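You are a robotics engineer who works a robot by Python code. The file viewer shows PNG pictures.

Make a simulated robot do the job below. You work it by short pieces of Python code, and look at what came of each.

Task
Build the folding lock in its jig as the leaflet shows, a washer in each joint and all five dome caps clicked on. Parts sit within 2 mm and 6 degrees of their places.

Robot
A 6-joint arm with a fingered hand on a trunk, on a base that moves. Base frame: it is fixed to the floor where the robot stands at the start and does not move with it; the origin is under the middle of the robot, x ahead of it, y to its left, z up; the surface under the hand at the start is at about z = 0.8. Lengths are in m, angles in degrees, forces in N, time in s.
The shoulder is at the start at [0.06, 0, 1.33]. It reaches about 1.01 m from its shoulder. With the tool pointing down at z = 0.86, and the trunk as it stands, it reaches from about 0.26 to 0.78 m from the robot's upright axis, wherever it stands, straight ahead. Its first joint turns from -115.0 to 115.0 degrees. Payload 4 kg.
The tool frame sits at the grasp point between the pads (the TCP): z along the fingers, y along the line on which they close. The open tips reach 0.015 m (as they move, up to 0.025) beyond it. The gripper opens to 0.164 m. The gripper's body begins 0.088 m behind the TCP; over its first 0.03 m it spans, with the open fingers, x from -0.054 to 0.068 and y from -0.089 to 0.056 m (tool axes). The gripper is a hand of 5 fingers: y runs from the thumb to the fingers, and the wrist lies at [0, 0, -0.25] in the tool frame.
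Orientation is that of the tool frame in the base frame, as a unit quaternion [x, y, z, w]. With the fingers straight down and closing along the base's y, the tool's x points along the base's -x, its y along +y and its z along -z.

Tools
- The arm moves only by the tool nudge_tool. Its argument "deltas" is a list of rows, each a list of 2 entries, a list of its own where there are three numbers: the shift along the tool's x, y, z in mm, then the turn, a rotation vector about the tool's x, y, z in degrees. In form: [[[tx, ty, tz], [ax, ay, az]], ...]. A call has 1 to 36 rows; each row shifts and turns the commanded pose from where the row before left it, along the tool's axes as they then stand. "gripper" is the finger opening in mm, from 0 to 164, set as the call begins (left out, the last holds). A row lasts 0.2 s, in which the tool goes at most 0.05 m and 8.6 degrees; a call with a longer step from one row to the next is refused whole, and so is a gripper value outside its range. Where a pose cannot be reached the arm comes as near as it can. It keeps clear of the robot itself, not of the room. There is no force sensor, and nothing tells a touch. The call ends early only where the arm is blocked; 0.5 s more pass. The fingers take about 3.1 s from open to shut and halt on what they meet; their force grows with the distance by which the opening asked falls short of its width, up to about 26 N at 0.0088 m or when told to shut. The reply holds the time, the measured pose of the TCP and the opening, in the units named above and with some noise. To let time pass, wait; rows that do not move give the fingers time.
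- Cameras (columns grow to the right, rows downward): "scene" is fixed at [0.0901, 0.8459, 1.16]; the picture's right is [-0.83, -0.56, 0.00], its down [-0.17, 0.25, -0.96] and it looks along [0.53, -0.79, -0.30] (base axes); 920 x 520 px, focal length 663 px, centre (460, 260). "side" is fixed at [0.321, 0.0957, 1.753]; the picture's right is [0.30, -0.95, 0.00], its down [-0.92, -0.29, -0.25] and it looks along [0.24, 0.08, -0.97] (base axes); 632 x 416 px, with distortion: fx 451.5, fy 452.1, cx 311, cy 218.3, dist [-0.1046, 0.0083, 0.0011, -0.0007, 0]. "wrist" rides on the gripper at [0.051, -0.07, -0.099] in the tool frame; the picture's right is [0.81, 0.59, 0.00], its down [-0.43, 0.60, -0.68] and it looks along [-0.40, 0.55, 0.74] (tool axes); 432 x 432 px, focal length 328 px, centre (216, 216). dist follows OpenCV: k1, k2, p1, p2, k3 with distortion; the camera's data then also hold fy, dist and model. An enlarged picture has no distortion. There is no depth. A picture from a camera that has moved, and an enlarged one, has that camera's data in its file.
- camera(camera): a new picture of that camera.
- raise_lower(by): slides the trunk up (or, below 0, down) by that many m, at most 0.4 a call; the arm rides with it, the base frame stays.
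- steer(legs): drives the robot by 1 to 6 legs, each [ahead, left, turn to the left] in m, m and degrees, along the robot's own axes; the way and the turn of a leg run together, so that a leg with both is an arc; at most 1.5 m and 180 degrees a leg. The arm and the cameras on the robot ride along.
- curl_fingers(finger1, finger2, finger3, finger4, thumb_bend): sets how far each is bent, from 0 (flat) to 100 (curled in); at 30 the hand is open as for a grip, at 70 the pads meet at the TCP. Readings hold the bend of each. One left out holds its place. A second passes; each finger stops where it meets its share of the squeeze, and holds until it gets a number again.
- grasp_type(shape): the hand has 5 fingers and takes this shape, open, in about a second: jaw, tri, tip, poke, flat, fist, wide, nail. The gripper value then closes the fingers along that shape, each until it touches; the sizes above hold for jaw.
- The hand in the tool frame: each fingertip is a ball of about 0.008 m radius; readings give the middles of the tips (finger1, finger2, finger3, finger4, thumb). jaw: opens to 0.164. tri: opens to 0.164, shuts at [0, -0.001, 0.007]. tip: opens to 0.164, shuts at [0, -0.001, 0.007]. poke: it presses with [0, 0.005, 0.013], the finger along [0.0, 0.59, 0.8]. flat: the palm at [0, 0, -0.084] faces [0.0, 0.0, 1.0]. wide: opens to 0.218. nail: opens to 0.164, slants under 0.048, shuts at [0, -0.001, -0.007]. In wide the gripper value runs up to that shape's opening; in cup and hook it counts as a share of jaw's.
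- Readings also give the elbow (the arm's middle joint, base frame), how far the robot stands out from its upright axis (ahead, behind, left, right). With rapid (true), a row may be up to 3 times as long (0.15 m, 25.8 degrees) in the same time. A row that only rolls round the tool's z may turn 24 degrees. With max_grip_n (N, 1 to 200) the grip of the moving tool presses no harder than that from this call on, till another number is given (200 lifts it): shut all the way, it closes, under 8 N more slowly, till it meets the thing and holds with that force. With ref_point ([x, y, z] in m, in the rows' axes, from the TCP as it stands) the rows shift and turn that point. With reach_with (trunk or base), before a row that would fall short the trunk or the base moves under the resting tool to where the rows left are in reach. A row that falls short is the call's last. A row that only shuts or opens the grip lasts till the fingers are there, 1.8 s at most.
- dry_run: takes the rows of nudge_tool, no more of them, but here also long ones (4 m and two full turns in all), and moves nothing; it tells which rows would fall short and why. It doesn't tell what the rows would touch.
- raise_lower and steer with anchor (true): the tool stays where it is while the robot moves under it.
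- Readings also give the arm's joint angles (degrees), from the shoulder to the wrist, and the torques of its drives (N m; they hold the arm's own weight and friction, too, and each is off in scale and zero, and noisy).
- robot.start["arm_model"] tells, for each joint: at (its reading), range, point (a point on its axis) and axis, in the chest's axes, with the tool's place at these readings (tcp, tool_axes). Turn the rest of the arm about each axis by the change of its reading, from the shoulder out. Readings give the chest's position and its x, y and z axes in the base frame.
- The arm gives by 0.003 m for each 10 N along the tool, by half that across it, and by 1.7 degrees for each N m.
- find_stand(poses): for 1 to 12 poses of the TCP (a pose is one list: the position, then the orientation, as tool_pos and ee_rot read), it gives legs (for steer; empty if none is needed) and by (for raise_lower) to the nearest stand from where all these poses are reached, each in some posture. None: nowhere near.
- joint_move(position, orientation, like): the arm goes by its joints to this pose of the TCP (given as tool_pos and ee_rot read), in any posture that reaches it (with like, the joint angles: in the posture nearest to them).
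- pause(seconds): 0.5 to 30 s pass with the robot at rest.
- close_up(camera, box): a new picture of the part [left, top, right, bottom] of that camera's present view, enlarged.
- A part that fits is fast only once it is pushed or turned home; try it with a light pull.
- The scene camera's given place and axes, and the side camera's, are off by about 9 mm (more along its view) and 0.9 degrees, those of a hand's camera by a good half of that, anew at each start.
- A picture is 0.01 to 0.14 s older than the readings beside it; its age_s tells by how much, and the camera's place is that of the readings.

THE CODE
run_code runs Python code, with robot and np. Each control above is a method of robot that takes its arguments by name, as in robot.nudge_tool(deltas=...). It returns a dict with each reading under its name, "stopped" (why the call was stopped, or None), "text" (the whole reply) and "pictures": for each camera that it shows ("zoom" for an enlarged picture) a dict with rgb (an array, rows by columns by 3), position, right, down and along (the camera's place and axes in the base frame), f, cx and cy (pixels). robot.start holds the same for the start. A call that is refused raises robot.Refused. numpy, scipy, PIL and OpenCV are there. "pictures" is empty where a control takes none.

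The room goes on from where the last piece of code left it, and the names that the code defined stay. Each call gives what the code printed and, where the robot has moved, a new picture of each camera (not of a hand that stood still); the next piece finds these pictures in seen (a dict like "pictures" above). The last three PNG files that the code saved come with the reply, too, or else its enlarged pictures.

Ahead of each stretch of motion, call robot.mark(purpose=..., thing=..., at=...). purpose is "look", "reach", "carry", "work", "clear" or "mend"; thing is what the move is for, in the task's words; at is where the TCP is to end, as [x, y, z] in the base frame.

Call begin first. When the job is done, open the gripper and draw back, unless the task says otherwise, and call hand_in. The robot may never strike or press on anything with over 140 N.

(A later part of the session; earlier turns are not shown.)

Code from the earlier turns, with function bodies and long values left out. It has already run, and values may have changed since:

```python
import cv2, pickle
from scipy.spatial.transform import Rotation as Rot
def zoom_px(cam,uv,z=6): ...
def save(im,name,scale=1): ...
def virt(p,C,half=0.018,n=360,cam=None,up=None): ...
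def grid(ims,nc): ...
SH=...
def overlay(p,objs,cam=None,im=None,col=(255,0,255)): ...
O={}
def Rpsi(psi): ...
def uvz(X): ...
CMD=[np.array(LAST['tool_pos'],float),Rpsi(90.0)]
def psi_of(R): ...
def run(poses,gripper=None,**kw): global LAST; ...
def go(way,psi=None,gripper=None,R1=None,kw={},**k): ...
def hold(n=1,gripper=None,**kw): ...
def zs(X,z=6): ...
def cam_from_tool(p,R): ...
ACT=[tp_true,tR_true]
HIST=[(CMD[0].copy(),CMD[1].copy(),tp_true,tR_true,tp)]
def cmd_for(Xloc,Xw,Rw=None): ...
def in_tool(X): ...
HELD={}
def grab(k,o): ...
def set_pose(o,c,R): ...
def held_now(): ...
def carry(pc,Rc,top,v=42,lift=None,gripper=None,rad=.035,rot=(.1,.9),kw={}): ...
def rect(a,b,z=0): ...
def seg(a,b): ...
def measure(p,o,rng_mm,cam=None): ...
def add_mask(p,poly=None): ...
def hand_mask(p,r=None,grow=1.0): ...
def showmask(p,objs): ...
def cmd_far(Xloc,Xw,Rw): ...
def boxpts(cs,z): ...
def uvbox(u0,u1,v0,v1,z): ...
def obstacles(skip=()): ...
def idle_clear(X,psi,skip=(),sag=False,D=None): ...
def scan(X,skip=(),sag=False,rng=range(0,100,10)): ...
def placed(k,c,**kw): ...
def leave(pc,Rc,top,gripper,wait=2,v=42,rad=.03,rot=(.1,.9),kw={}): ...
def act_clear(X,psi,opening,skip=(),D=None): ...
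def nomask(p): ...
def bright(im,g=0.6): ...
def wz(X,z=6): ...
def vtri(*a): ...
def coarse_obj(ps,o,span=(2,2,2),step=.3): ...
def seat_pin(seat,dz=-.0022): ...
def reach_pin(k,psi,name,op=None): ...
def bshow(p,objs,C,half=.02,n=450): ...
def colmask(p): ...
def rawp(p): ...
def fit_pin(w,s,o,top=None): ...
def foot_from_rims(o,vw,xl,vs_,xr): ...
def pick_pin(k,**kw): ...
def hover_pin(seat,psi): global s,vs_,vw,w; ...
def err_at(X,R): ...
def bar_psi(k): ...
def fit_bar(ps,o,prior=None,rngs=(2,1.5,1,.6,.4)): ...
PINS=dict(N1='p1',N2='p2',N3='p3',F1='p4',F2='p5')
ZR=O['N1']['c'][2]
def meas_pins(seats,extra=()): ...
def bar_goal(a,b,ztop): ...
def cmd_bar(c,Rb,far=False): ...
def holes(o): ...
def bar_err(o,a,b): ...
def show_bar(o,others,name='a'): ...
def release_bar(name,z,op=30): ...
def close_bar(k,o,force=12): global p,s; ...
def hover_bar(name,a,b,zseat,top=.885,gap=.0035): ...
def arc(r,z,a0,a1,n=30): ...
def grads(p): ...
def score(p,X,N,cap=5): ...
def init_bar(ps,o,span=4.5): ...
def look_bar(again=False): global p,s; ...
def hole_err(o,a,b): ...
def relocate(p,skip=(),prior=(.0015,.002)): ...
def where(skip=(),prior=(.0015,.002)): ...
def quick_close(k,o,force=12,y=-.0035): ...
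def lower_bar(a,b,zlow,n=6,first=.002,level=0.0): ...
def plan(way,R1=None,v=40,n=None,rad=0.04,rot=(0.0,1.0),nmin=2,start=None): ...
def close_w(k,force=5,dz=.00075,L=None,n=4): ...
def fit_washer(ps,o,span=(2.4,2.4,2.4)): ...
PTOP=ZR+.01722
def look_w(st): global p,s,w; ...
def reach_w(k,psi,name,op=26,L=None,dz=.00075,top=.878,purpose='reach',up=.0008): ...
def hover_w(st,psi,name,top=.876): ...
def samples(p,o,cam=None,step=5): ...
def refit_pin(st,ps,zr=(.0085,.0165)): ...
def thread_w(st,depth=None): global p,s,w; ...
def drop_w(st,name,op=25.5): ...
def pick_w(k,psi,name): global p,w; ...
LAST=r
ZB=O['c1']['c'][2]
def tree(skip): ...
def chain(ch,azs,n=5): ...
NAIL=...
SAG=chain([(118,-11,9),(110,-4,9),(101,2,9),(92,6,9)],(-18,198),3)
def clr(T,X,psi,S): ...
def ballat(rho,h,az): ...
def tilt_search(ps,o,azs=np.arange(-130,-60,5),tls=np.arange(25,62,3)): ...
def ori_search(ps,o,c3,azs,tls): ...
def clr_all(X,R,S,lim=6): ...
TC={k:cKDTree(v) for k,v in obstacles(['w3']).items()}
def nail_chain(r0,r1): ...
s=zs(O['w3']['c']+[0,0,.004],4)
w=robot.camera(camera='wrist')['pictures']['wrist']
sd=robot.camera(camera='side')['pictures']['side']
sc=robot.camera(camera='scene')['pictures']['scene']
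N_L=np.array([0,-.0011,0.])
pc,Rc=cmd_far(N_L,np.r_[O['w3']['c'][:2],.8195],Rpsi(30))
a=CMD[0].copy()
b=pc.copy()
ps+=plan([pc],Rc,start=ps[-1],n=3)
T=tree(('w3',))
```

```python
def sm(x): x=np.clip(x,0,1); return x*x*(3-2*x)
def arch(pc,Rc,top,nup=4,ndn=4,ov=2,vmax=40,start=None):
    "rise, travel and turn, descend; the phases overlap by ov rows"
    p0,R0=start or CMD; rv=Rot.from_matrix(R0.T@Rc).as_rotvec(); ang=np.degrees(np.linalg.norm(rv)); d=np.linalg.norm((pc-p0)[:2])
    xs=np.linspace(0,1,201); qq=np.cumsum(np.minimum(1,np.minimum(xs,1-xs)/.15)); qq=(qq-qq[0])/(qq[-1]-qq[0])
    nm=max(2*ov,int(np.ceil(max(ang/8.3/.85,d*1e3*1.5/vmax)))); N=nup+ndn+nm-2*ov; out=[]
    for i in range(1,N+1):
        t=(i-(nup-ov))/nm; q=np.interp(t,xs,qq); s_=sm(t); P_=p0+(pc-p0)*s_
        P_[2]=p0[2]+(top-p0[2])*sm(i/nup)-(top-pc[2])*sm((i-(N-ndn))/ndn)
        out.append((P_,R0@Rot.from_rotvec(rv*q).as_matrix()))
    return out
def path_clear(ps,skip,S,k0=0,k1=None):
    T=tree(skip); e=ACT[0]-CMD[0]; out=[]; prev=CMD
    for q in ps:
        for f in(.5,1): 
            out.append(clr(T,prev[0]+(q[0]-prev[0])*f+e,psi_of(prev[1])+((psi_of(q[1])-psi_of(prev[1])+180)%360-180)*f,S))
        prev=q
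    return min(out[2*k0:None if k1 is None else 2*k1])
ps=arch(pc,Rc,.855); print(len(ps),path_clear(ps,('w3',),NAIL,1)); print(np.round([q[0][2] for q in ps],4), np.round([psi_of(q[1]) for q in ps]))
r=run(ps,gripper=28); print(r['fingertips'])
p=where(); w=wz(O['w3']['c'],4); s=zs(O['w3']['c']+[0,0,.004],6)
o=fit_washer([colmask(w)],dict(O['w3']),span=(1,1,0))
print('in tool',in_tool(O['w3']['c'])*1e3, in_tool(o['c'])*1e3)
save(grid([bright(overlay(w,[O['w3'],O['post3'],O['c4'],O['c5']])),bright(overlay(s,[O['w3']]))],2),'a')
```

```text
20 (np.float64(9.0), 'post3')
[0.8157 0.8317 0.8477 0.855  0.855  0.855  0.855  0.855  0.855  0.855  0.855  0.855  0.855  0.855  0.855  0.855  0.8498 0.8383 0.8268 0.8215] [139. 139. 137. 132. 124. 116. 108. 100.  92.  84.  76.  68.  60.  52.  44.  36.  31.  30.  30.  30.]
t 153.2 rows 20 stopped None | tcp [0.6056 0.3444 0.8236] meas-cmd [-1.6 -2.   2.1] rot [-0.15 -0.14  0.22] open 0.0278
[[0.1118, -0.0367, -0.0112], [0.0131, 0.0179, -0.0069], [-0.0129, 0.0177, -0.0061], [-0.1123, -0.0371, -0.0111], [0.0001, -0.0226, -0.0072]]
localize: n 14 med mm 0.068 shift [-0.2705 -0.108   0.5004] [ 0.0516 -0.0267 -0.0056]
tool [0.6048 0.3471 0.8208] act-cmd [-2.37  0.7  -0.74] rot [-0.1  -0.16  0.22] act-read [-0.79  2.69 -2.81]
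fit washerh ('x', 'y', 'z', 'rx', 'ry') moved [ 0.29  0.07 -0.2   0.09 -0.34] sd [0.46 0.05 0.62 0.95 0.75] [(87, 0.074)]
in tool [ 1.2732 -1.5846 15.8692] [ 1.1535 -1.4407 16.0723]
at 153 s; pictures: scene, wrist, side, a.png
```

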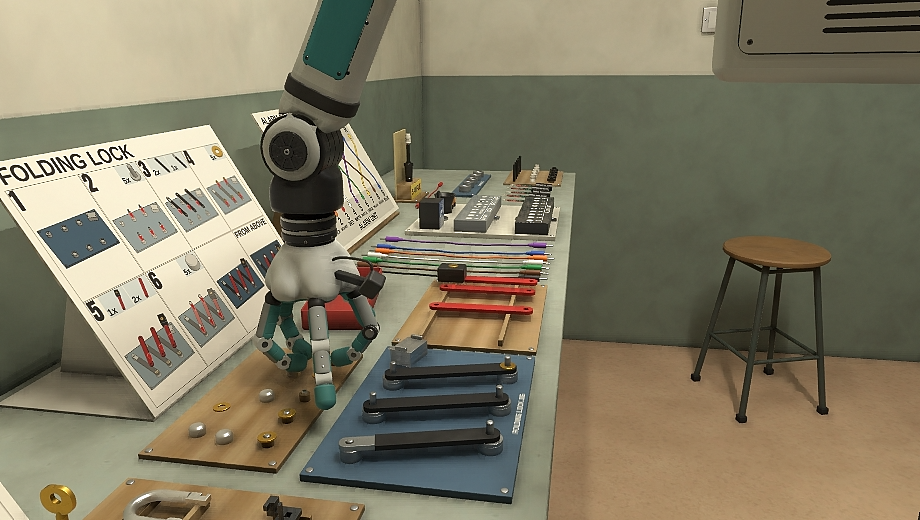

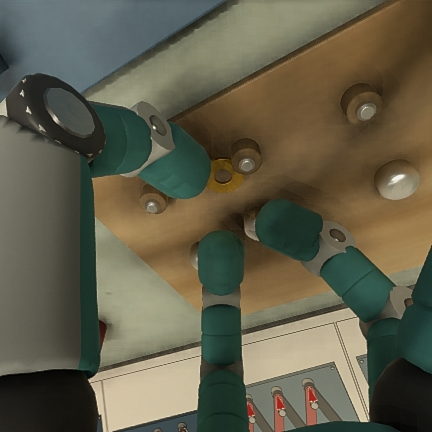

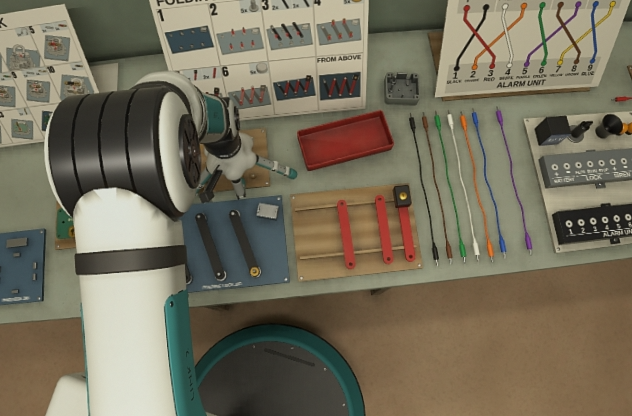

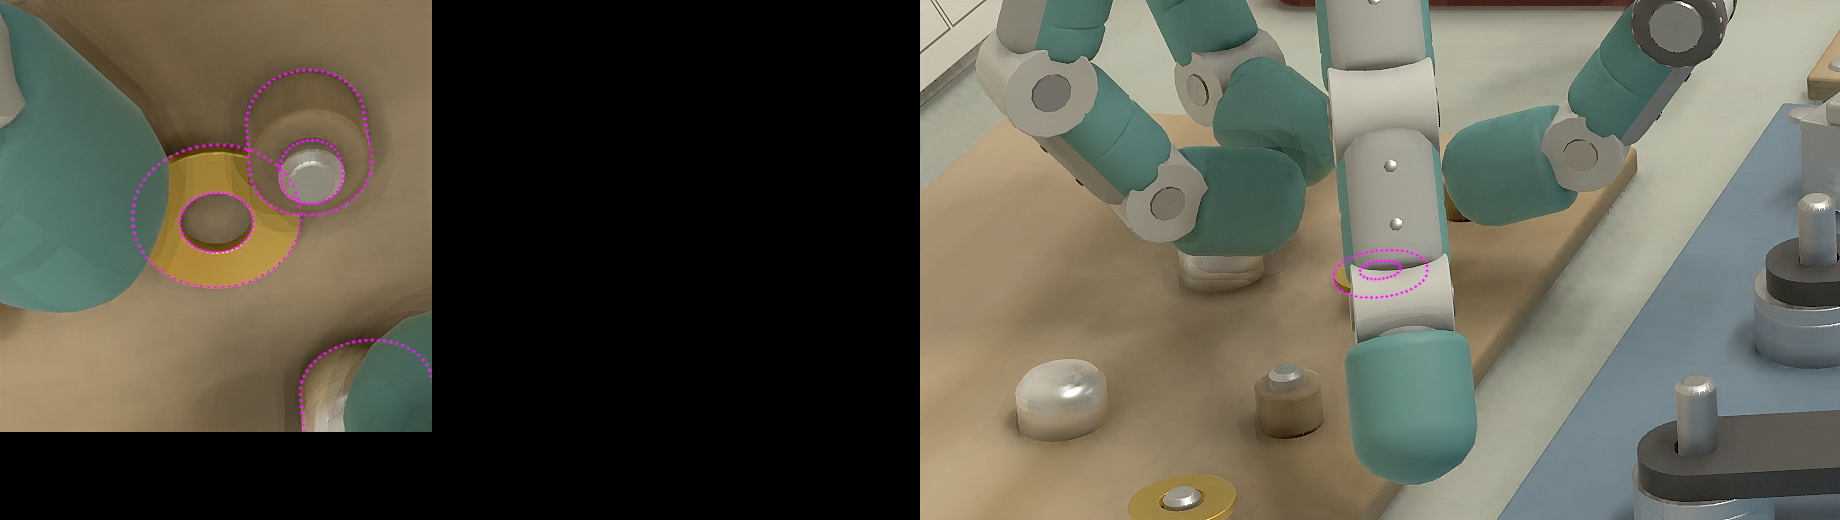

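```python
for k in('c4','c5','post3','post4','w3'):
    L=in_tool(O[k]['c'])*1e3; print(k,L.round(1),round(np.hypot(*L[:2]),1),round(np.degrees(np.arctan2(L[1],L[0])),0))
print(NAIL[:20]*1e3)
pc,Rc=cmd_for(np.array([0,-.0011,0.0005]),O['w3']['c'])
X=pc+(ACT[0]-CMD[0])
for ps_ in(20,25,30,35,40): print(ps_,clr_all(X,Rpsi(ps_),NAIL))
print(list(TC))
```

```text
c4 [ 1.  30.3 16. ] 30.4 88.0
c5 [-35.1  33.3  16.2] 48.4 136.0
post3 [15.2 -5.6  7.8] 16.2 -20.0
post4 [-29.4 -11.3   8. ] 31.5 -159.0
w3 [ 1.3 -1.6 15.9] 2.0 -51.0
[[  9.4046  12.9443  -7.8      9.5   ]
 [ 10.3597  14.2589  -7.8      9.5   ]
 [ 11.3149  15.5736  -7.8      9.5   ]
 [ 12.27    16.8882  -7.8      9.5   ]
 [ 13.2252  18.2029  -7.8      9.5   ]
 [ 13.2252  18.2029  -7.8      9.5   ]
 [ 16.0906  22.1468  -9.85     9.5   ]
 [ 18.9561  26.0908 -11.9      9.5   ]
 [ 21.8215  30.0348 -13.95     9.5   ]
 [ 24.687   33.9787 -16.       9.5   ]
 [ 24.687   33.9787 -16.       9.5   ]
 [ 28.2137  38.8328 -21.5      9.625 ]
 [ 31.7404  43.6869 -27.       9.75  ]
 [ 35.2671  48.541  -32.5      9.875 ]
 [ 38.7938  53.3951 -38.      10.    ]
 [ -9.4046  12.9443  -7.8      9.5   ]
 [-10.3597  14.2589  -7.8      9.5   ]
 [-11.3149  15.5736  -7.8      9.5   ]
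 [-12.27    16.8882  -7.8      9.5   ]
 [-13.2252  18.2029  -7.8      9.5   ]]
20 {'c4': -2.4, 'c5': -1.4, 'post3': -0.1}
25 {'c4': -0.6, 'c5': -0.8, 'post3': 1.1}
30 {'c4': 1.0, 'c5': 0.4, 'post3': 2.2}
35 {'c4': -0.8, 'c5': 2.4, 'post3': 2.1}
40 {'c4': -2.7, 'c5': 4.9, 'post3': 1.0}
['tray', 'cradle', 'shackle', 'bolt', 'key', 'lockcase', 'leads', 'leaflet', 'lockbody', 'N1', 'N2', 'N3', 'F1', 'F2', 'A', 'p1', 'c1', 'w1', 'b1', 'p2', 'c2', 'w2', 'b2', 'p3', 'c3', 'b3', 'p4', 'c4', 'w4', 'b4', 'p5', 'c5', 'w5', 'b5', 'post0', 'post3', 'post4', 'post1', 'post2']
at 153 s; pictures: none, as the robot has not moved
```

```python
pc,Rc=cmd_for(np.array([0,-.0011,0.0003]),O['w3']['c'],Rpsi(31.3))
mid=pc.copy(); mid[2]=CMD[0][2]-.002
ps=plan([mid],Rc,n=1); ps+=plan([pc],Rc,n=4,start=ps[-1])
tq0=np.array(LAST['joint torques'])
r=run(ps); print(r['fingertips'],np.array(r['joint torques'])-tq0)
p=where(); w=wz(O['w3']['c'],4); s=zs(O['w3']['c']+[0,0,.004],6)
print('in tool',in_tool(O['w3']['c'])*1e3)
save(grid([bright(overlay(w,[O['w3'],O['post3'],O['c4'],O['c5']])),bright(overlay(s,[O['w3']]))],2),'a')
```

```text
t 154.4 rows 5 stopped None | tcp [0.6036 0.3466 0.8063] meas-cmd [-2.6 -0.6  0.3] rot [-0.13  0.25  0.09] open 0.0277
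[[0.1118, -0.0367, -0.0112], [0.0131, 0.0179, -0.0069], [-0.0129, 0.0177, -0.0061], [-0.1123, -0.0371, -0.0111], [0.0001, -0.0226, -0.0072]] [-1.02  0.75  0.44 -0.01 -0.06  0.05  0.06]
localize: n 13 med mm 0.076 shift [-0.4285 -0.0796  0.5167] [-0.0331  0.0189 -0.0229]
tool [0.6033 0.349  0.8046] act-cmd [-2.93  1.74 -1.39] rot [-0.16  0.27  0.07] act-read [-0.34  2.37 -1.73]
in tool [-1.1849 -1.1535 -0.3379]
at 154 s; pictures: scene, wrist, side, a.png
```

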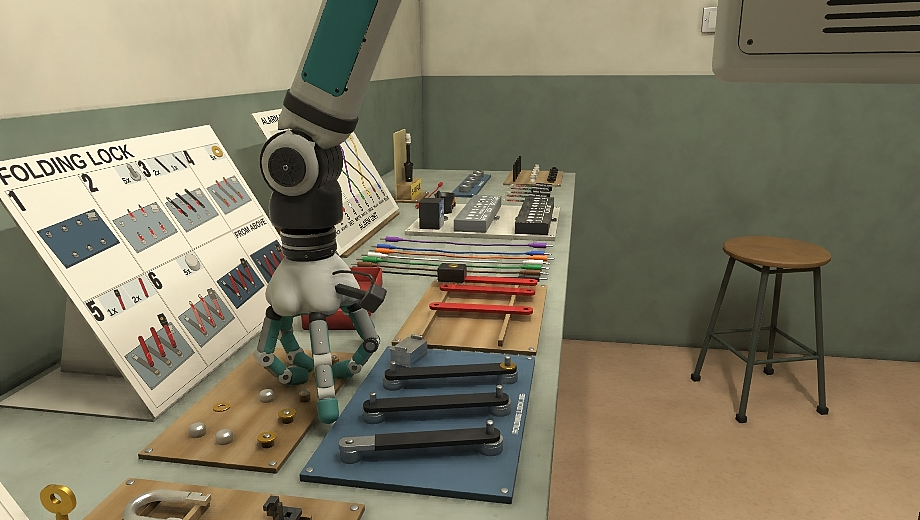

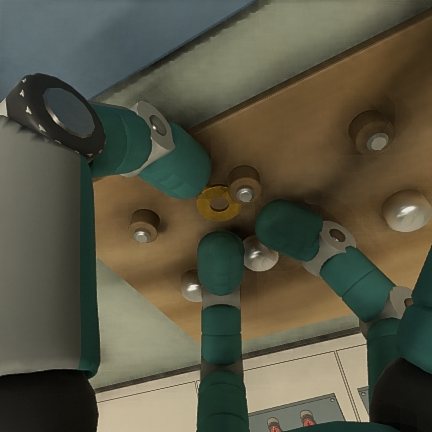

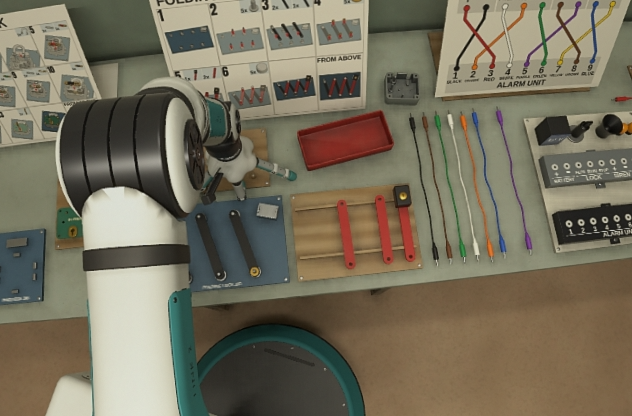

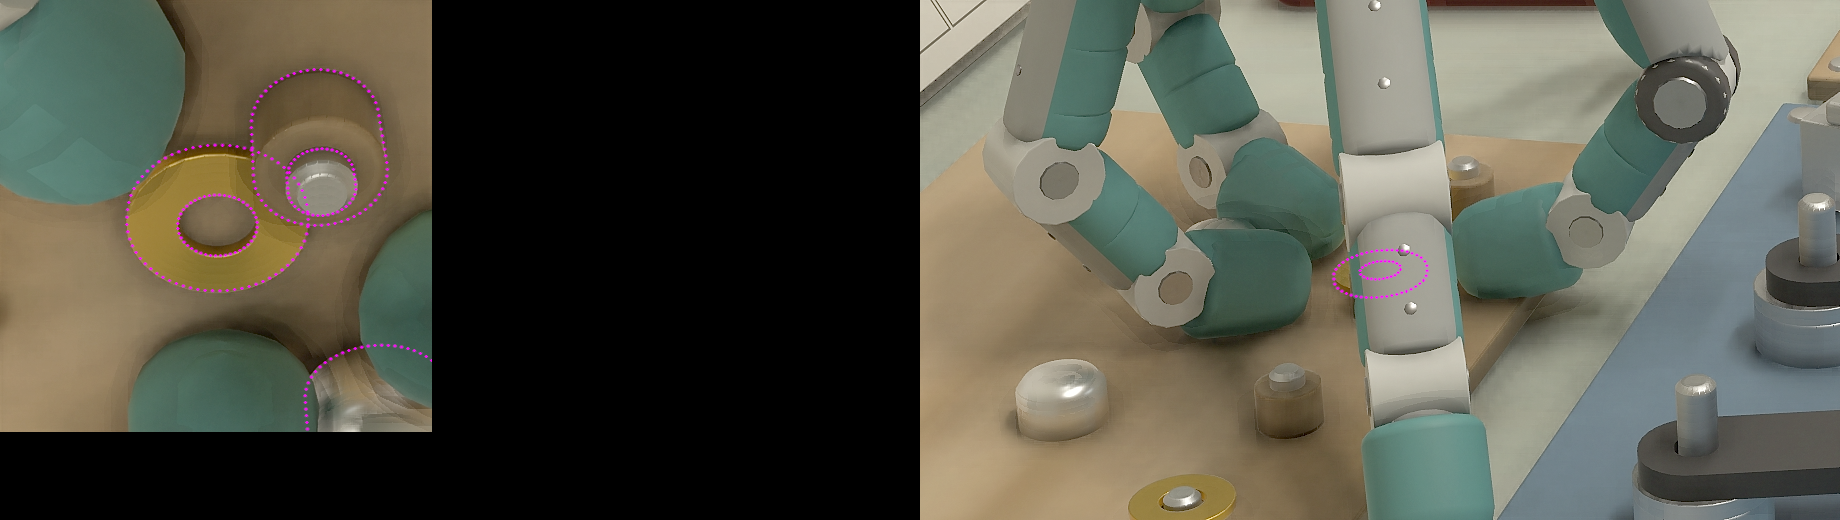

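```python
pc,Rc=cmd_for(np.array([-.0003,-.0011,-0.0021]),O['w3']['c'])
tq0=np.array(LAST['joint torques'])
r=go([pc],n=2); print(r['fingertips'],np.array(r['joint torques'])-tq0)
p=where(); w=wz(O['w3']['c'],4); s=zs(O['w3']['c']+[0,0,.004],6)
print('in tool',in_tool(O['w3']['c'])*1e3)
save(grid([bright(overlay(w,[O['w3'],O['post3'],O['c4'],O['c5']])),bright(overlay(s,[O['w3']]))],2),'a')
```

```text
t 155.0 rows 2 stopped None | tcp [0.6059 0.3459 0.8045] meas-cmd [-0.7 -0.5  0.3] rot [-0.03  0.19 -0.01] open 0.0283
[[0.1118, -0.0367, -0.0112], [0.0131, 0.0171, -0.0082], [-0.0124, 0.0162, -0.0078], [-0.1123, -0.0371, -0.0111], [0.0002, -0.0218, -0.0068]] [ 1.61  2.25 -0.22  0.   -0.11 -0.1   0.  ]
localize: n 13 med mm 0.079 shift [0.0404 0.0381 0.0568] [-0.0726  0.0265  0.0755]
tool [0.6038 0.3484 0.8039] act-cmd [-2.83  1.97 -0.28] rot [-0.1   0.22  0.07] act-read [-2.14  2.51 -0.59]
in tool [-0.4452 -1.2961 -0.9933]
at 155 s; pictures: scene, wrist, side, a.png
```

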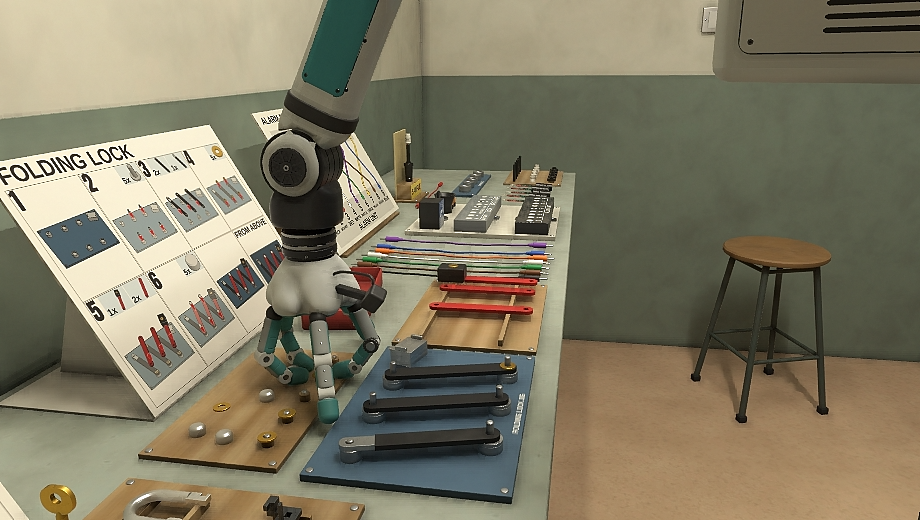

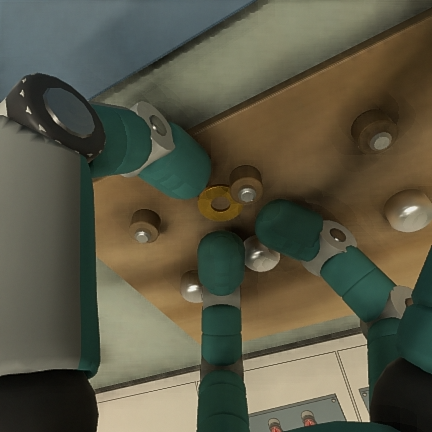

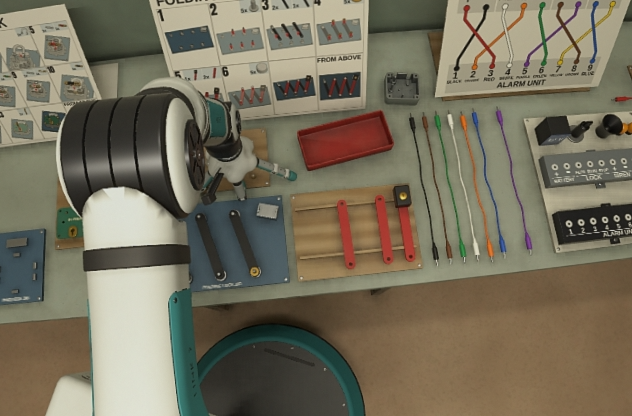

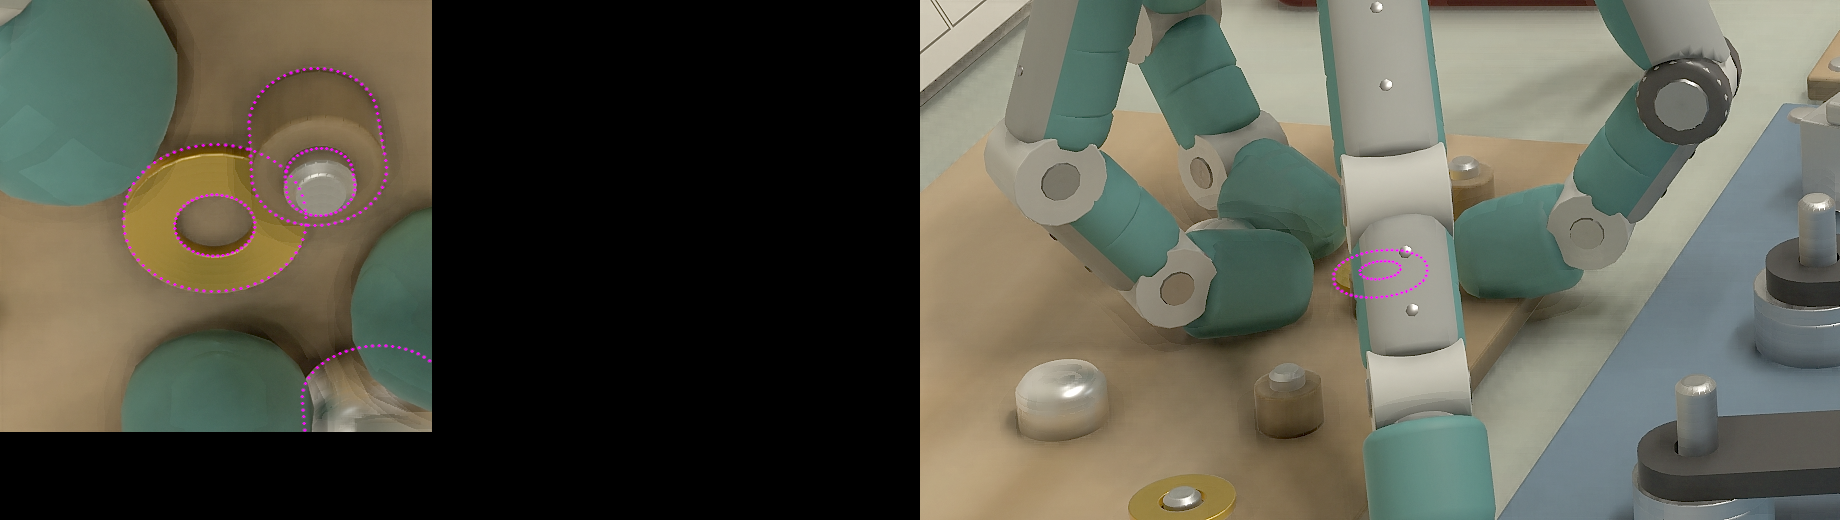

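```python
del HIST[-1]
r=hold(3,gripper=0,max_grip_n=5); print(r['fingertips'],r['joint torques'])
w0=zoom_px('wrist',(222,205),4)
c0=CMD[0].copy(); r=run([(c0+[0,0,z],CMD[1].copy()) for z in(.004,.012,.020)]); print(r['fingertips'])
w1_=zoom_px('wrist',(222,205),4); s=zs(O['w3']['c']+[0,0,.014],6)
save(grid([bright(w0),bright(w1_),bright(s)[:,240:680]],3),'a')
```

```text
t 156.1 rows 3 stopped None | tcp [0.6066 0.3452 0.807 ] meas-cmd [ 0.  -1.2  2.8] rot [-0.03  0.19 -0.01] open 0.0093
[[0.1118, -0.0367, -0.0112], [0.008, 0.0126, -0.0071], [-0.0076, 0.0113, -0.0054], [-0.1123, -0.0371, -0.0111], [0.0002, -0.0134, -0.0073]] [-0.49, -21.41, 0.92, -4.03, 0.05, 0.27, 0.07]
t 157.2 rows 3 stopped None | tcp [0.6062 0.346  0.8241] meas-cmd [-0.4 -0.4 -0.1] rot [-0.23  0.3   0.1 ] open 0.0112
[[0.0948, -0.031, 0.0019], [0.008, 0.0126, -0.0071], [-0.0092, 0.011, -0.0064], [-0.0972, -0.0317, 0.0007], [0.0002, -0.0134, -0.0073]]
at 157 s; pictures: scene, wrist, side, a.png
```

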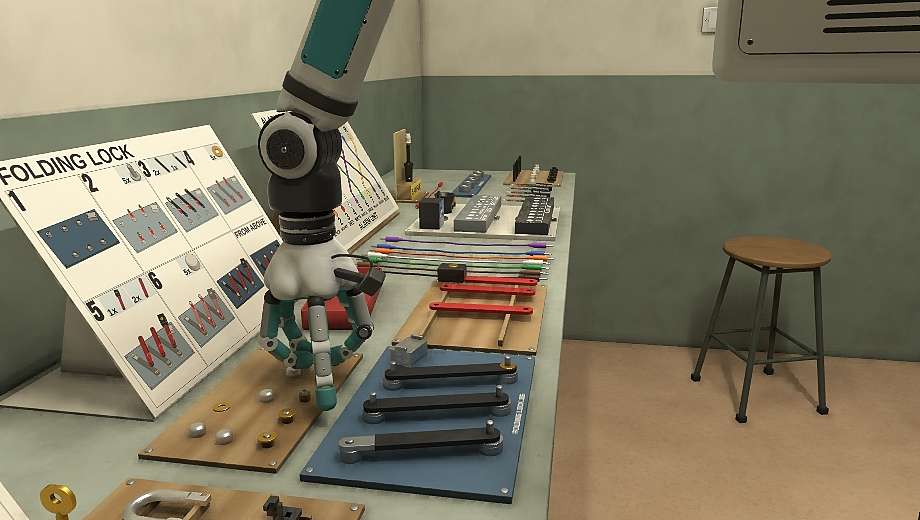

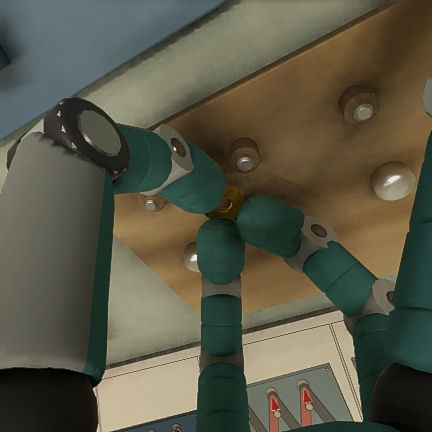

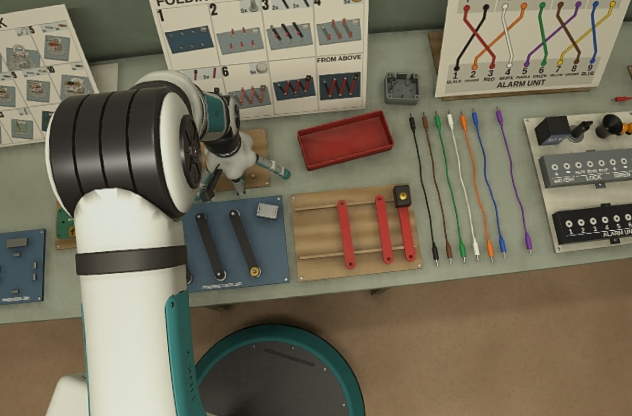

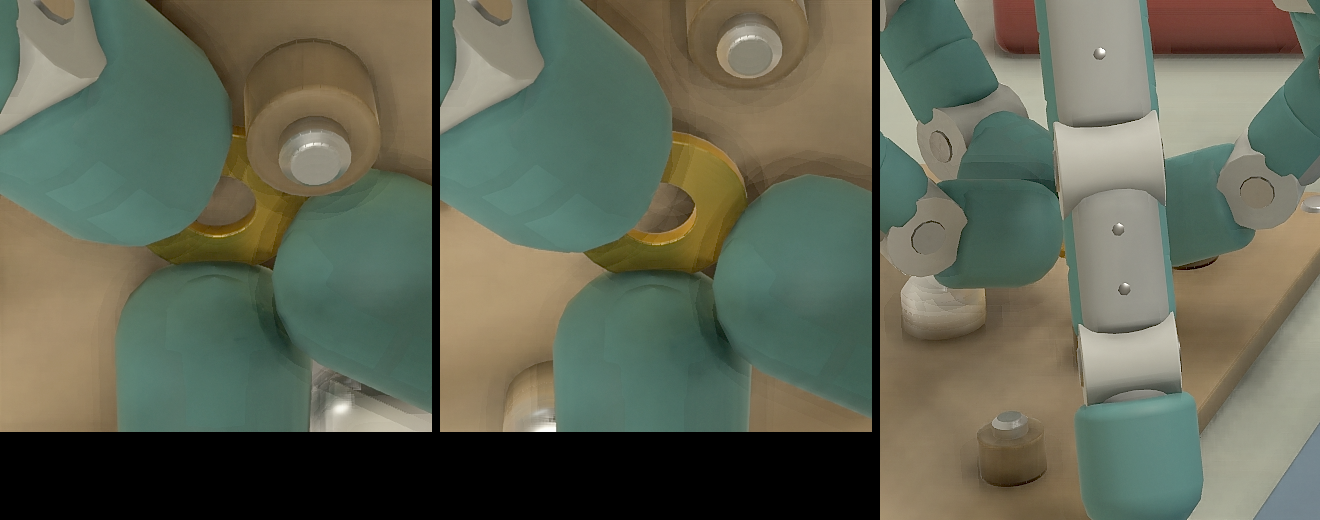

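```python
O['w3']['held']=True
p=where(); X=ACT[0]+ACT[1]@np.array([0,-.0011,0.]); w=wz(X,6)
o=dict(O['w3'],c=X.copy(),rx=0,ry=0)
def yel(p):
    im=cv2.GaussianBlur(p['rgb'],(0,0),1).astype(float); R_,G_,B_=im[...,0],im[...,1],im[...,2]
    return (R_>G_*.95)&(B_<.42*R_)&(R_>25)
m=yel(w); im=bright(w).copy(); im2=im.copy(); im2[m]=(255,0,0)
wm=colmask(w); o=fit_washer([wm],o,span=(3,3,3))
print(in_tool(o['c'])*1e3,np.degrees([o['rx'],o['ry']]))
save(grid([im,im2,overlay(w,[o],im=im.copy()),showmask(wm,[o])],4),'a')
```

```text
localize: n 11 med mm 0.06 shift [-0.3221 -0.4242  0.6388] [ 0.1428 -0.0335 -0.0299]
tool [0.6047 0.3477 0.8223] act-cmd [-1.89  1.3  -1.92] rot [-0.09  0.27  0.07] act-read [-1.5   1.75 -1.83]
fit washerh ('x', 'y', 'z', 'rx', 'ry') moved [ 0.05  0.07 -0.05 -0.31 -0.31] sd [0.55 0.04 0.63 1.04 0.77] [(77, 0.04)]
[ 0.3545 -1.5486 -1.7419] [-0.3108 -0.3092]
at 157 s; pictures: a.png
```

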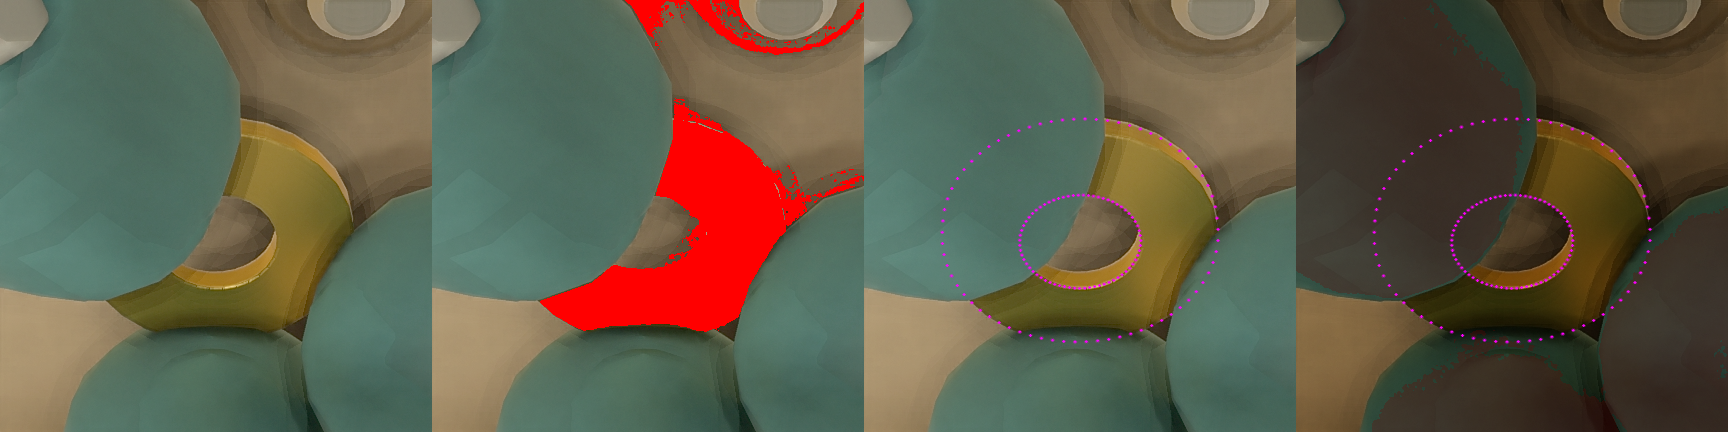

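```python
grab('w3',o)
def look_w(st):
    global p,s,w
    p=where(); o=held_now(); s=zs(o['c']); w=wz(o['c']-[0,0,.002],5)
    o=fit_washer([colmask(w),colmask(s)],o,span=(1.5,1.5,1.5)); pin=O[PINS[st]]; d=o['c']-pin['c']
    print(' in tool',np.round(in_tool(o['c'])*1e3,2),'to pin xy',np.round(d[:2]*1e3,2),'over pin top',round((o['c'][2]-PTOP)*1e3,2),'tilt',np.round(np.degrees([o['rx'],o['ry']]),1))
    grab(HELD['k'],o); return [bshow(q,ob,o['c']-[0,0,.003],n=480) for ob in([o,pin],[]) for q in(w,s)]
def hover_w(st,psi,name,top=.872):
    pin=O[PINS[st]]['c']; pc,Rc=cmd_far(HELD['L'],np.r_[pin[:2],PTOP+.0035],Rpsi(psi))
    robot.mark(purpose='carry',thing=name,at=(pc-[0,0,.014]).round(4).tolist())
    r=carry(pc,Rc,top,rad=.025,rot=(.08,.92),v=38); print(r['fingertips']); return look_w(st)
T=tree(('w3','p2','b2','N2'))
for ps_ in(45,50,55,60): print(ps_,clr(T,np.r_[O['p2']['c'][:2],ZR+.0045],ps_,SAG),clr(T,np.r_[O['p2']['c'][:2],ZR+.0045],ps_,NAIL))
ims=hover_w('N2',52,'washer'); save(grid(ims,4),'a')
```

```text
45 (np.float64(-0.5), 'N3') (np.float64(23.8), 'b1')
50 (np.float64(2.7), 'N3') (np.float64(21.5), 'b1')
55 (np.float64(4.4), 'b4') (np.float64(19.6), 'b1')
60 (np.float64(4.3), 'b4') (np.float64(17.0), 'p1')
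t 160.1 rows 12 stopped None | tcp [0.3859 0.3092 0.8411] meas-cmd [-1.4  0.1  1.7] rot [-0.14  0.17  0.05] open 0.0112
[[0.0938, -0.0315, 0.0025], [0.008, 0.0126, -0.0071], [-0.0092, 0.011, -0.0064], [-0.0923, -0.0296, 0.0033], [0.0002, -0.0134, -0.0073]]
localize: n 34 med mm 0.116 shift [-0.0673 -0.4639  0.3365] [0.077  0.0472 0.1287]
tool [0.3835 0.3107 0.8396] act-cmd [-3.79  1.55  0.18] rot [-0.07  0.22  0.18] act-read [-2.37  1.48 -1.47]
fit washerh ('x', 'y', 'z', 'rx', 'ry') moved [-0.19 -0.13  0.1  -1.54 -1.23] sd [0.05 0.04 0.05 0.47 0.43] [(61, 0.031), (28, 0.032)]
 in tool [-0.16 -0.56 -0.34] to pin xy [1.21 0.74] over pin top 3.9 tilt [-1.6 -2.1]
at 160 s; pictures: scene, wrist, side, a.png
```

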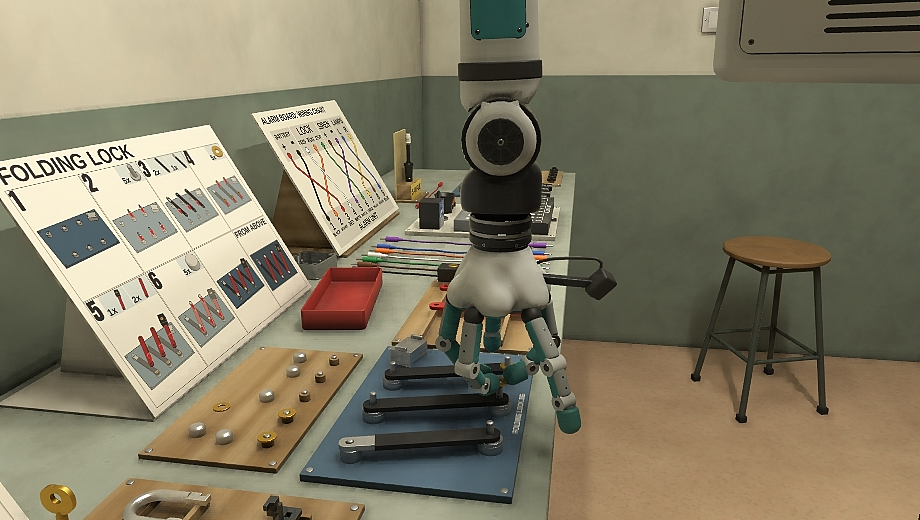

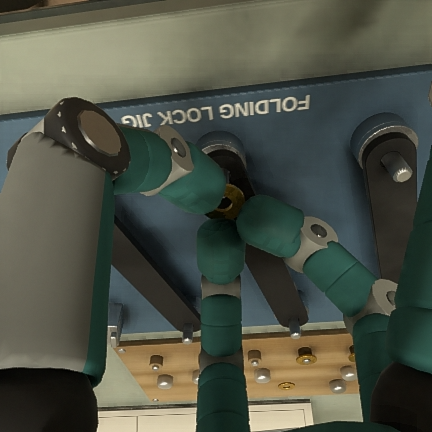

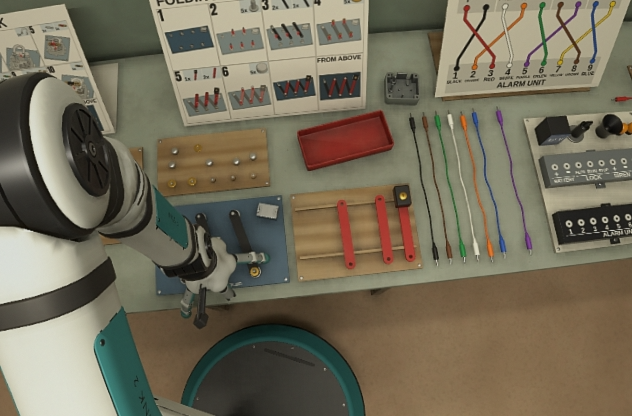

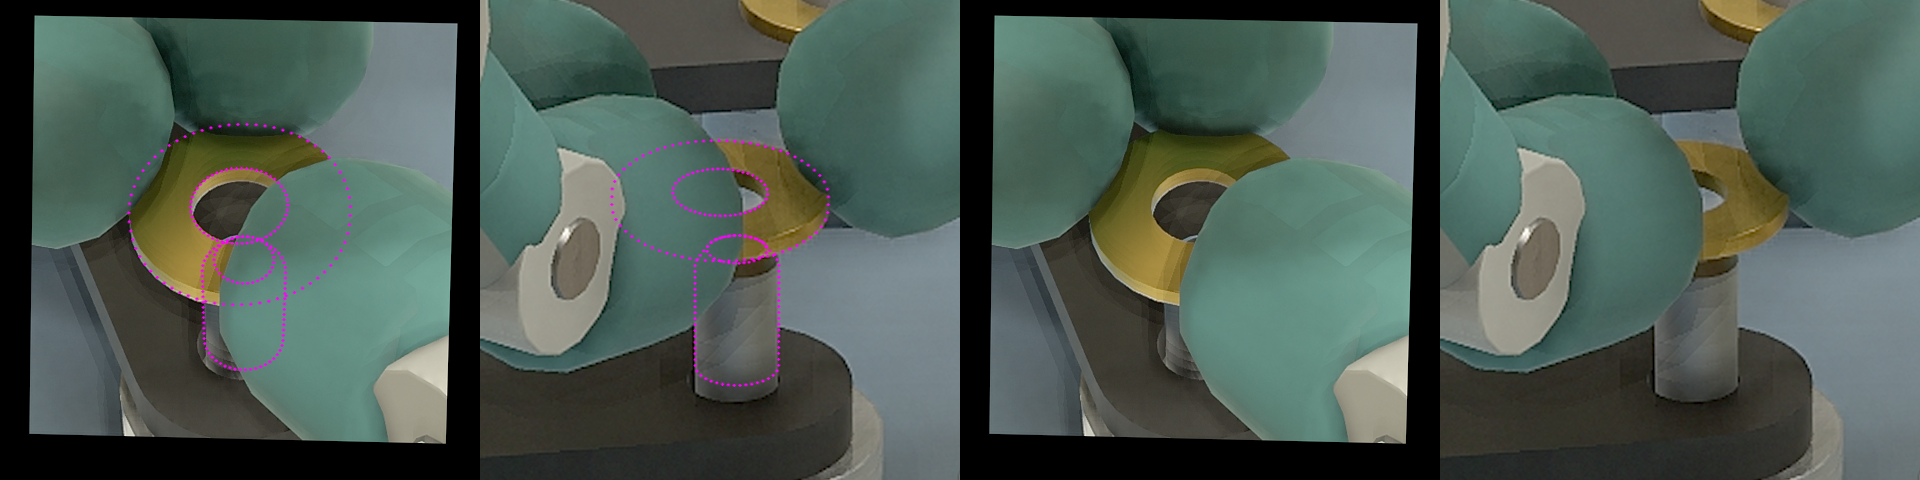

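```python
refit_pin('N2',[colmask(w),colmask(s)],zr=(.0085,.015))
save(grid([bshow(q,[O['p2']],O['w3']['c']-[0,0,.006],n=480) for q in(w,s)],2),'a')
def thread_w(st,gap=.0012):
    global p,s,w
    pin=O[PINS[st]]['c']; zt=ZR+.005+gap
    pc,Rc=cmd_for(HELD['L'],np.r_[pin[:2],zt]); mid=pc.copy(); mid[2]=CMD[0][2]-.001
    ps=plan([mid],n=1); ps+=plan([pc],n=5,start=ps[-1]); r=run(ps); print(r['fingertips'])
    C=np.r_[pin[:2],zt]; s=zs(C); w=zoom_px('wrist',(222,205),5)
    return [bright(w),bright(virt(s,C+[0,0,.003],.02,432))]
```

```text
fit sides ('x', 'y') moved [ 0.1  -0.05] sd [0.03 0.02] [(20, 0.064), (35, 0.011)]
 pin N2 moved [ 0.1  -0.05  0.  ] off ring [ 0.43  0.46 -2.78]
at 160 s; pictures: a.png
```

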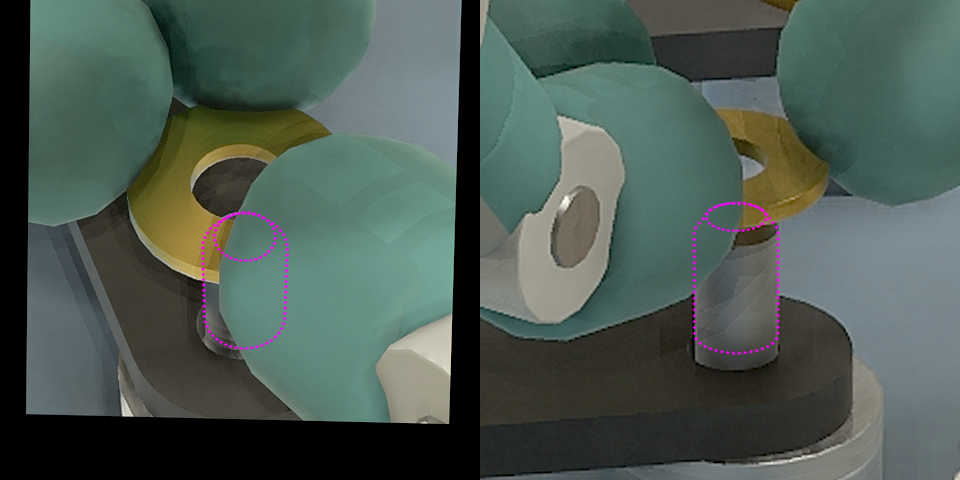

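```python
ims=thread_w('N2',.0012); save(grid(ims,2),'a')
```

```text
t 161.6 rows 6 stopped None | tcp [0.3836 0.3073 0.8254] meas-cmd [-2.6 -1.   0.9] rot [-0.14  0.17  0.05] open 0.0113
[[0.0938, -0.0315, 0.0025], [0.0077, 0.0122, -0.0082], [-0.0078, 0.011, -0.0069], [-0.0923, -0.0296, 0.0033], [0.0002, -0.0134, -0.0073]]
at 162 s; pictures: scene, wrist, side, a.png
```

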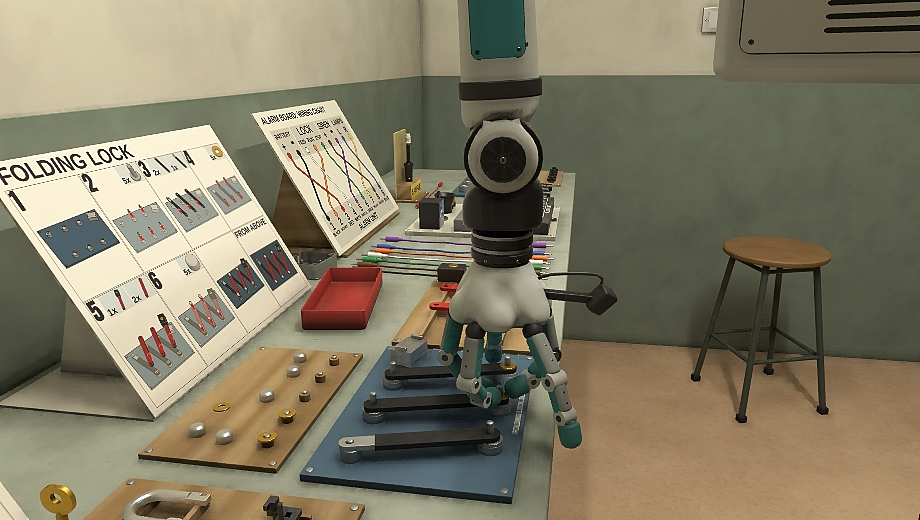

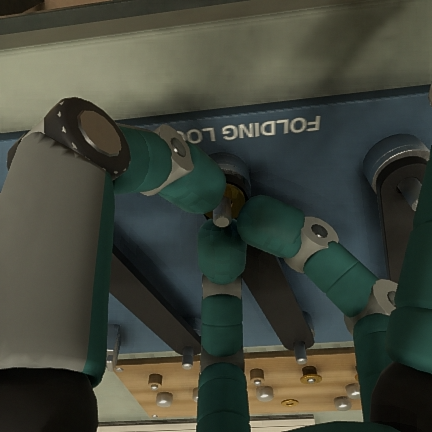

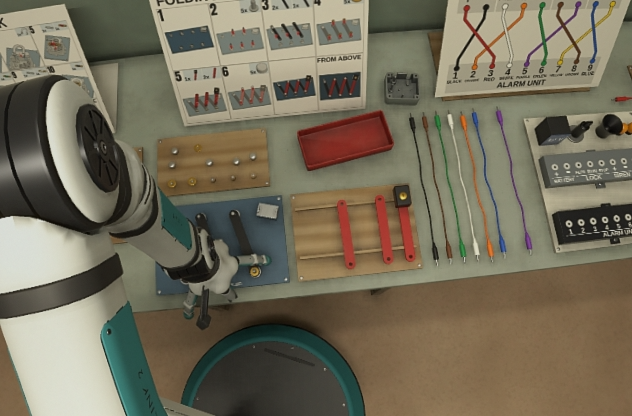

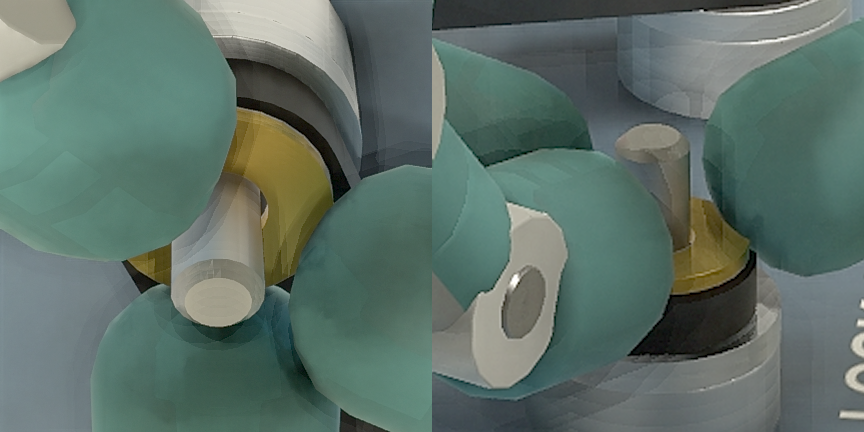

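```python
def drop_w(st,name,op=28):
    k=HELD['k']; pin=O[PINS[st]]['c']; robot.mark(purpose='clear',thing=name,at=CMD[0].round(4).tolist())
    r=hold(1,gripper=op); placed(k,np.r_[pin[:2],ZR+.005],t='washer'); print(r['fingertips'])
    s=zs(O[k]['c']+[0,0,.005]); w=zoom_px('wrist',(222,195),4)
    return [bright(w),bshow(s,[O[k]],O[k]['c']+[0,0,.004],n=432)]
save(grid(drop_w('N2','washer'),2),'a')
for k,po in(('w2','post2'),('w1','post1')):
    T=tree((k,po)); X=O[k]['c']-[0,0,.0012]
    print(k,{ps_:(float(clr(T,X,ps_,NAIL)[0]),float(clr(T,X,ps_,SAG)[0])) for ps_ in range(0,125,5)})
for st,b in(('F1','b2'),('F2','b4'),('N1','b1')):
    T=tree((st,b,PINS[st])); X=np.r_[O[st]['c'][:2],ZR+.0055]
    print(st,{ps_:(float(clr(T,X,ps_,NAIL)[0]),float(clr(T,X,ps_,SAG)[0])) for ps_ in range(0,125,5)})
```

```text
t 163.1 rows 1 stopped None | tcp [0.3835 0.3072 0.8254] meas-cmd [-2.7 -1.1  0.9] rot [-0.14  0.17  0.05] open 0.028
[[0.1127, -0.0366, -0.0105], [0.0132, 0.018, -0.0074], [-0.013, 0.0172, -0.0069], [-0.1106, -0.0358, -0.0077], [0.0, -0.0221, -0.007]]
w2 {0: (-6.6, -7.5), 5: (-2.3, -1.8), 10: (6.8, 7.3), 15: (7.5, 17.5), 20: (7.7, 18.1), 25: (8.6, 10.3), 30: (10.0, 2.4), 35: (8.9, -5.3), 40: (5.5, -6.1), 45: (7.1, -7.8), 50: (5.7, -0.4), 55: (1.5, -4.4), 60: (-4.5, -7.2), 65: (-7.0, -8.7), 70: (-8.1, -7.6), 75: (-6.6, -6.1), 80: (-3.3, -2.8), 85: (1.0, 6.2), 90: (1.9, 4.3), 95: (3.2, -3.3), 100: (-4.8, -8.3), 105: (-8.0, -7.5), 110: (-7.7, -7.2), 115: (-2.9, -5.9), 120: (2.7, -8.0)}
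w1 {0: (-8.6, -8.1), 5: (-8.6, -8.1), 10: (1.3, 1.8), 15: (9.6, 11.4), 20: (10.5, 11.0), 25: (1.7, 2.2), 30: (-3.2, -2.7), 35: (-3.2, -5.4), 40: (-3.2, -6.1), 45: (-3.1, -7.9), 50: (0.6, -0.4), 55: (2.9, 2.8), 60: (2.8, -5.2), 65: (3.1, -8.2), 70: (4.0, -8.0), 75: (5.3, -4.1), 80: (6.9, -4.9), 85: (-1.2, -8.1), 90: (-7.7, -7.6), 95: (-7.9, -8.2), 100: (-8.0, -7.5), 105: (1.0, -0.1), 110: (0.6, 8.2), 115: (0.6, 4.2), 120: (-2.6, -2.1)}
F1 {0: (2.0, -6.3), 5: (2.2, -7.5), 10: (2.1, -7.3), 15: (4.6, -7.4), 20: (9.1, -6.8), 25: (14.0, -4.8), 30: (6.2, -3.0), 35: (-2.3, -1.8), 40: (-2.8, -2.3), 45: (-0.6, -1.3), 50: (2.8, -3.2), 55: (8.5, -5.2), 60: (7.8, -7.1), 65: (3.6, -6.7), 70: (2.0, -7.2), 75: (1.2, -6.9), 80: (-1.0, -4.3), 85: (4.0, 2.3), 90: (10.1, 2.7), 95: (11.1, 4.2), 100: (10.3, 7.2), 105: (3.5, 0.1), 110: (-1.3, -5.0), 115: (1.7, -6.4), 120: (7.8, -1.5)}
F2 {0: (11.9, -0.1), 5: (9.2, -1.0), 10: (7.4, 0.3), 15: (6.3, 3.6), 20: (5.8, 4.8), 25: (6.0, 3.4), 30: (6.8, 2.1), 35: (8.3, 1.7), 40: (10.5, 0.3), 45: (12.5, -1.8), 50: (14.2, -3.4), 55: (11.9, -5.4), 60: (7.0, -6.6), 65: (3.1, -6.9), 70: (2.2, -7.3), 75: (1.1, -6.9), 80: (-0.7, -3.4), 85: (4.3, 3.5), 90: (6.8, 9.0), 95: (4.6, 2.0), 100: (3.2, -3.0), 105: (3.0, -4.1), 110: (-0.5, -0.0), 115: (2.4, 2.8), 120: (4.9, 3.1)}
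N1 {0: (15.0, 39.3), 5: (15.9, 33.0), 10: (17.0, 26.7), 15: (18.3, 20.6), 20: (19.7, 14.6), 25: (21.5, 9.1), 30: (17.1, 4.2), 35: (12.8, 0.7), 40: (10.1, -1.0), 45: (8.3, -0.2), 50: (7.0, 2.8), 55: (6.5, 5.4), 60: (6.5, 5.3), 65: (7.3, 4.5), 70: (8.6, 3.2), 75: (10.8, 1.3), 80: (13.9, -1.0), 85: (17.9, -3.0), 90: (13.6, -4.9), 95: (8.6, -6.9), 100: (4.2, -7.3), 105: (2.1, -6.8), 110: (2.2, -7.3), 115: (-0.5, -5.2), 120: (3.3, 1.3)}
at 163 s; pictures: scene, wrist, side, a.png
```

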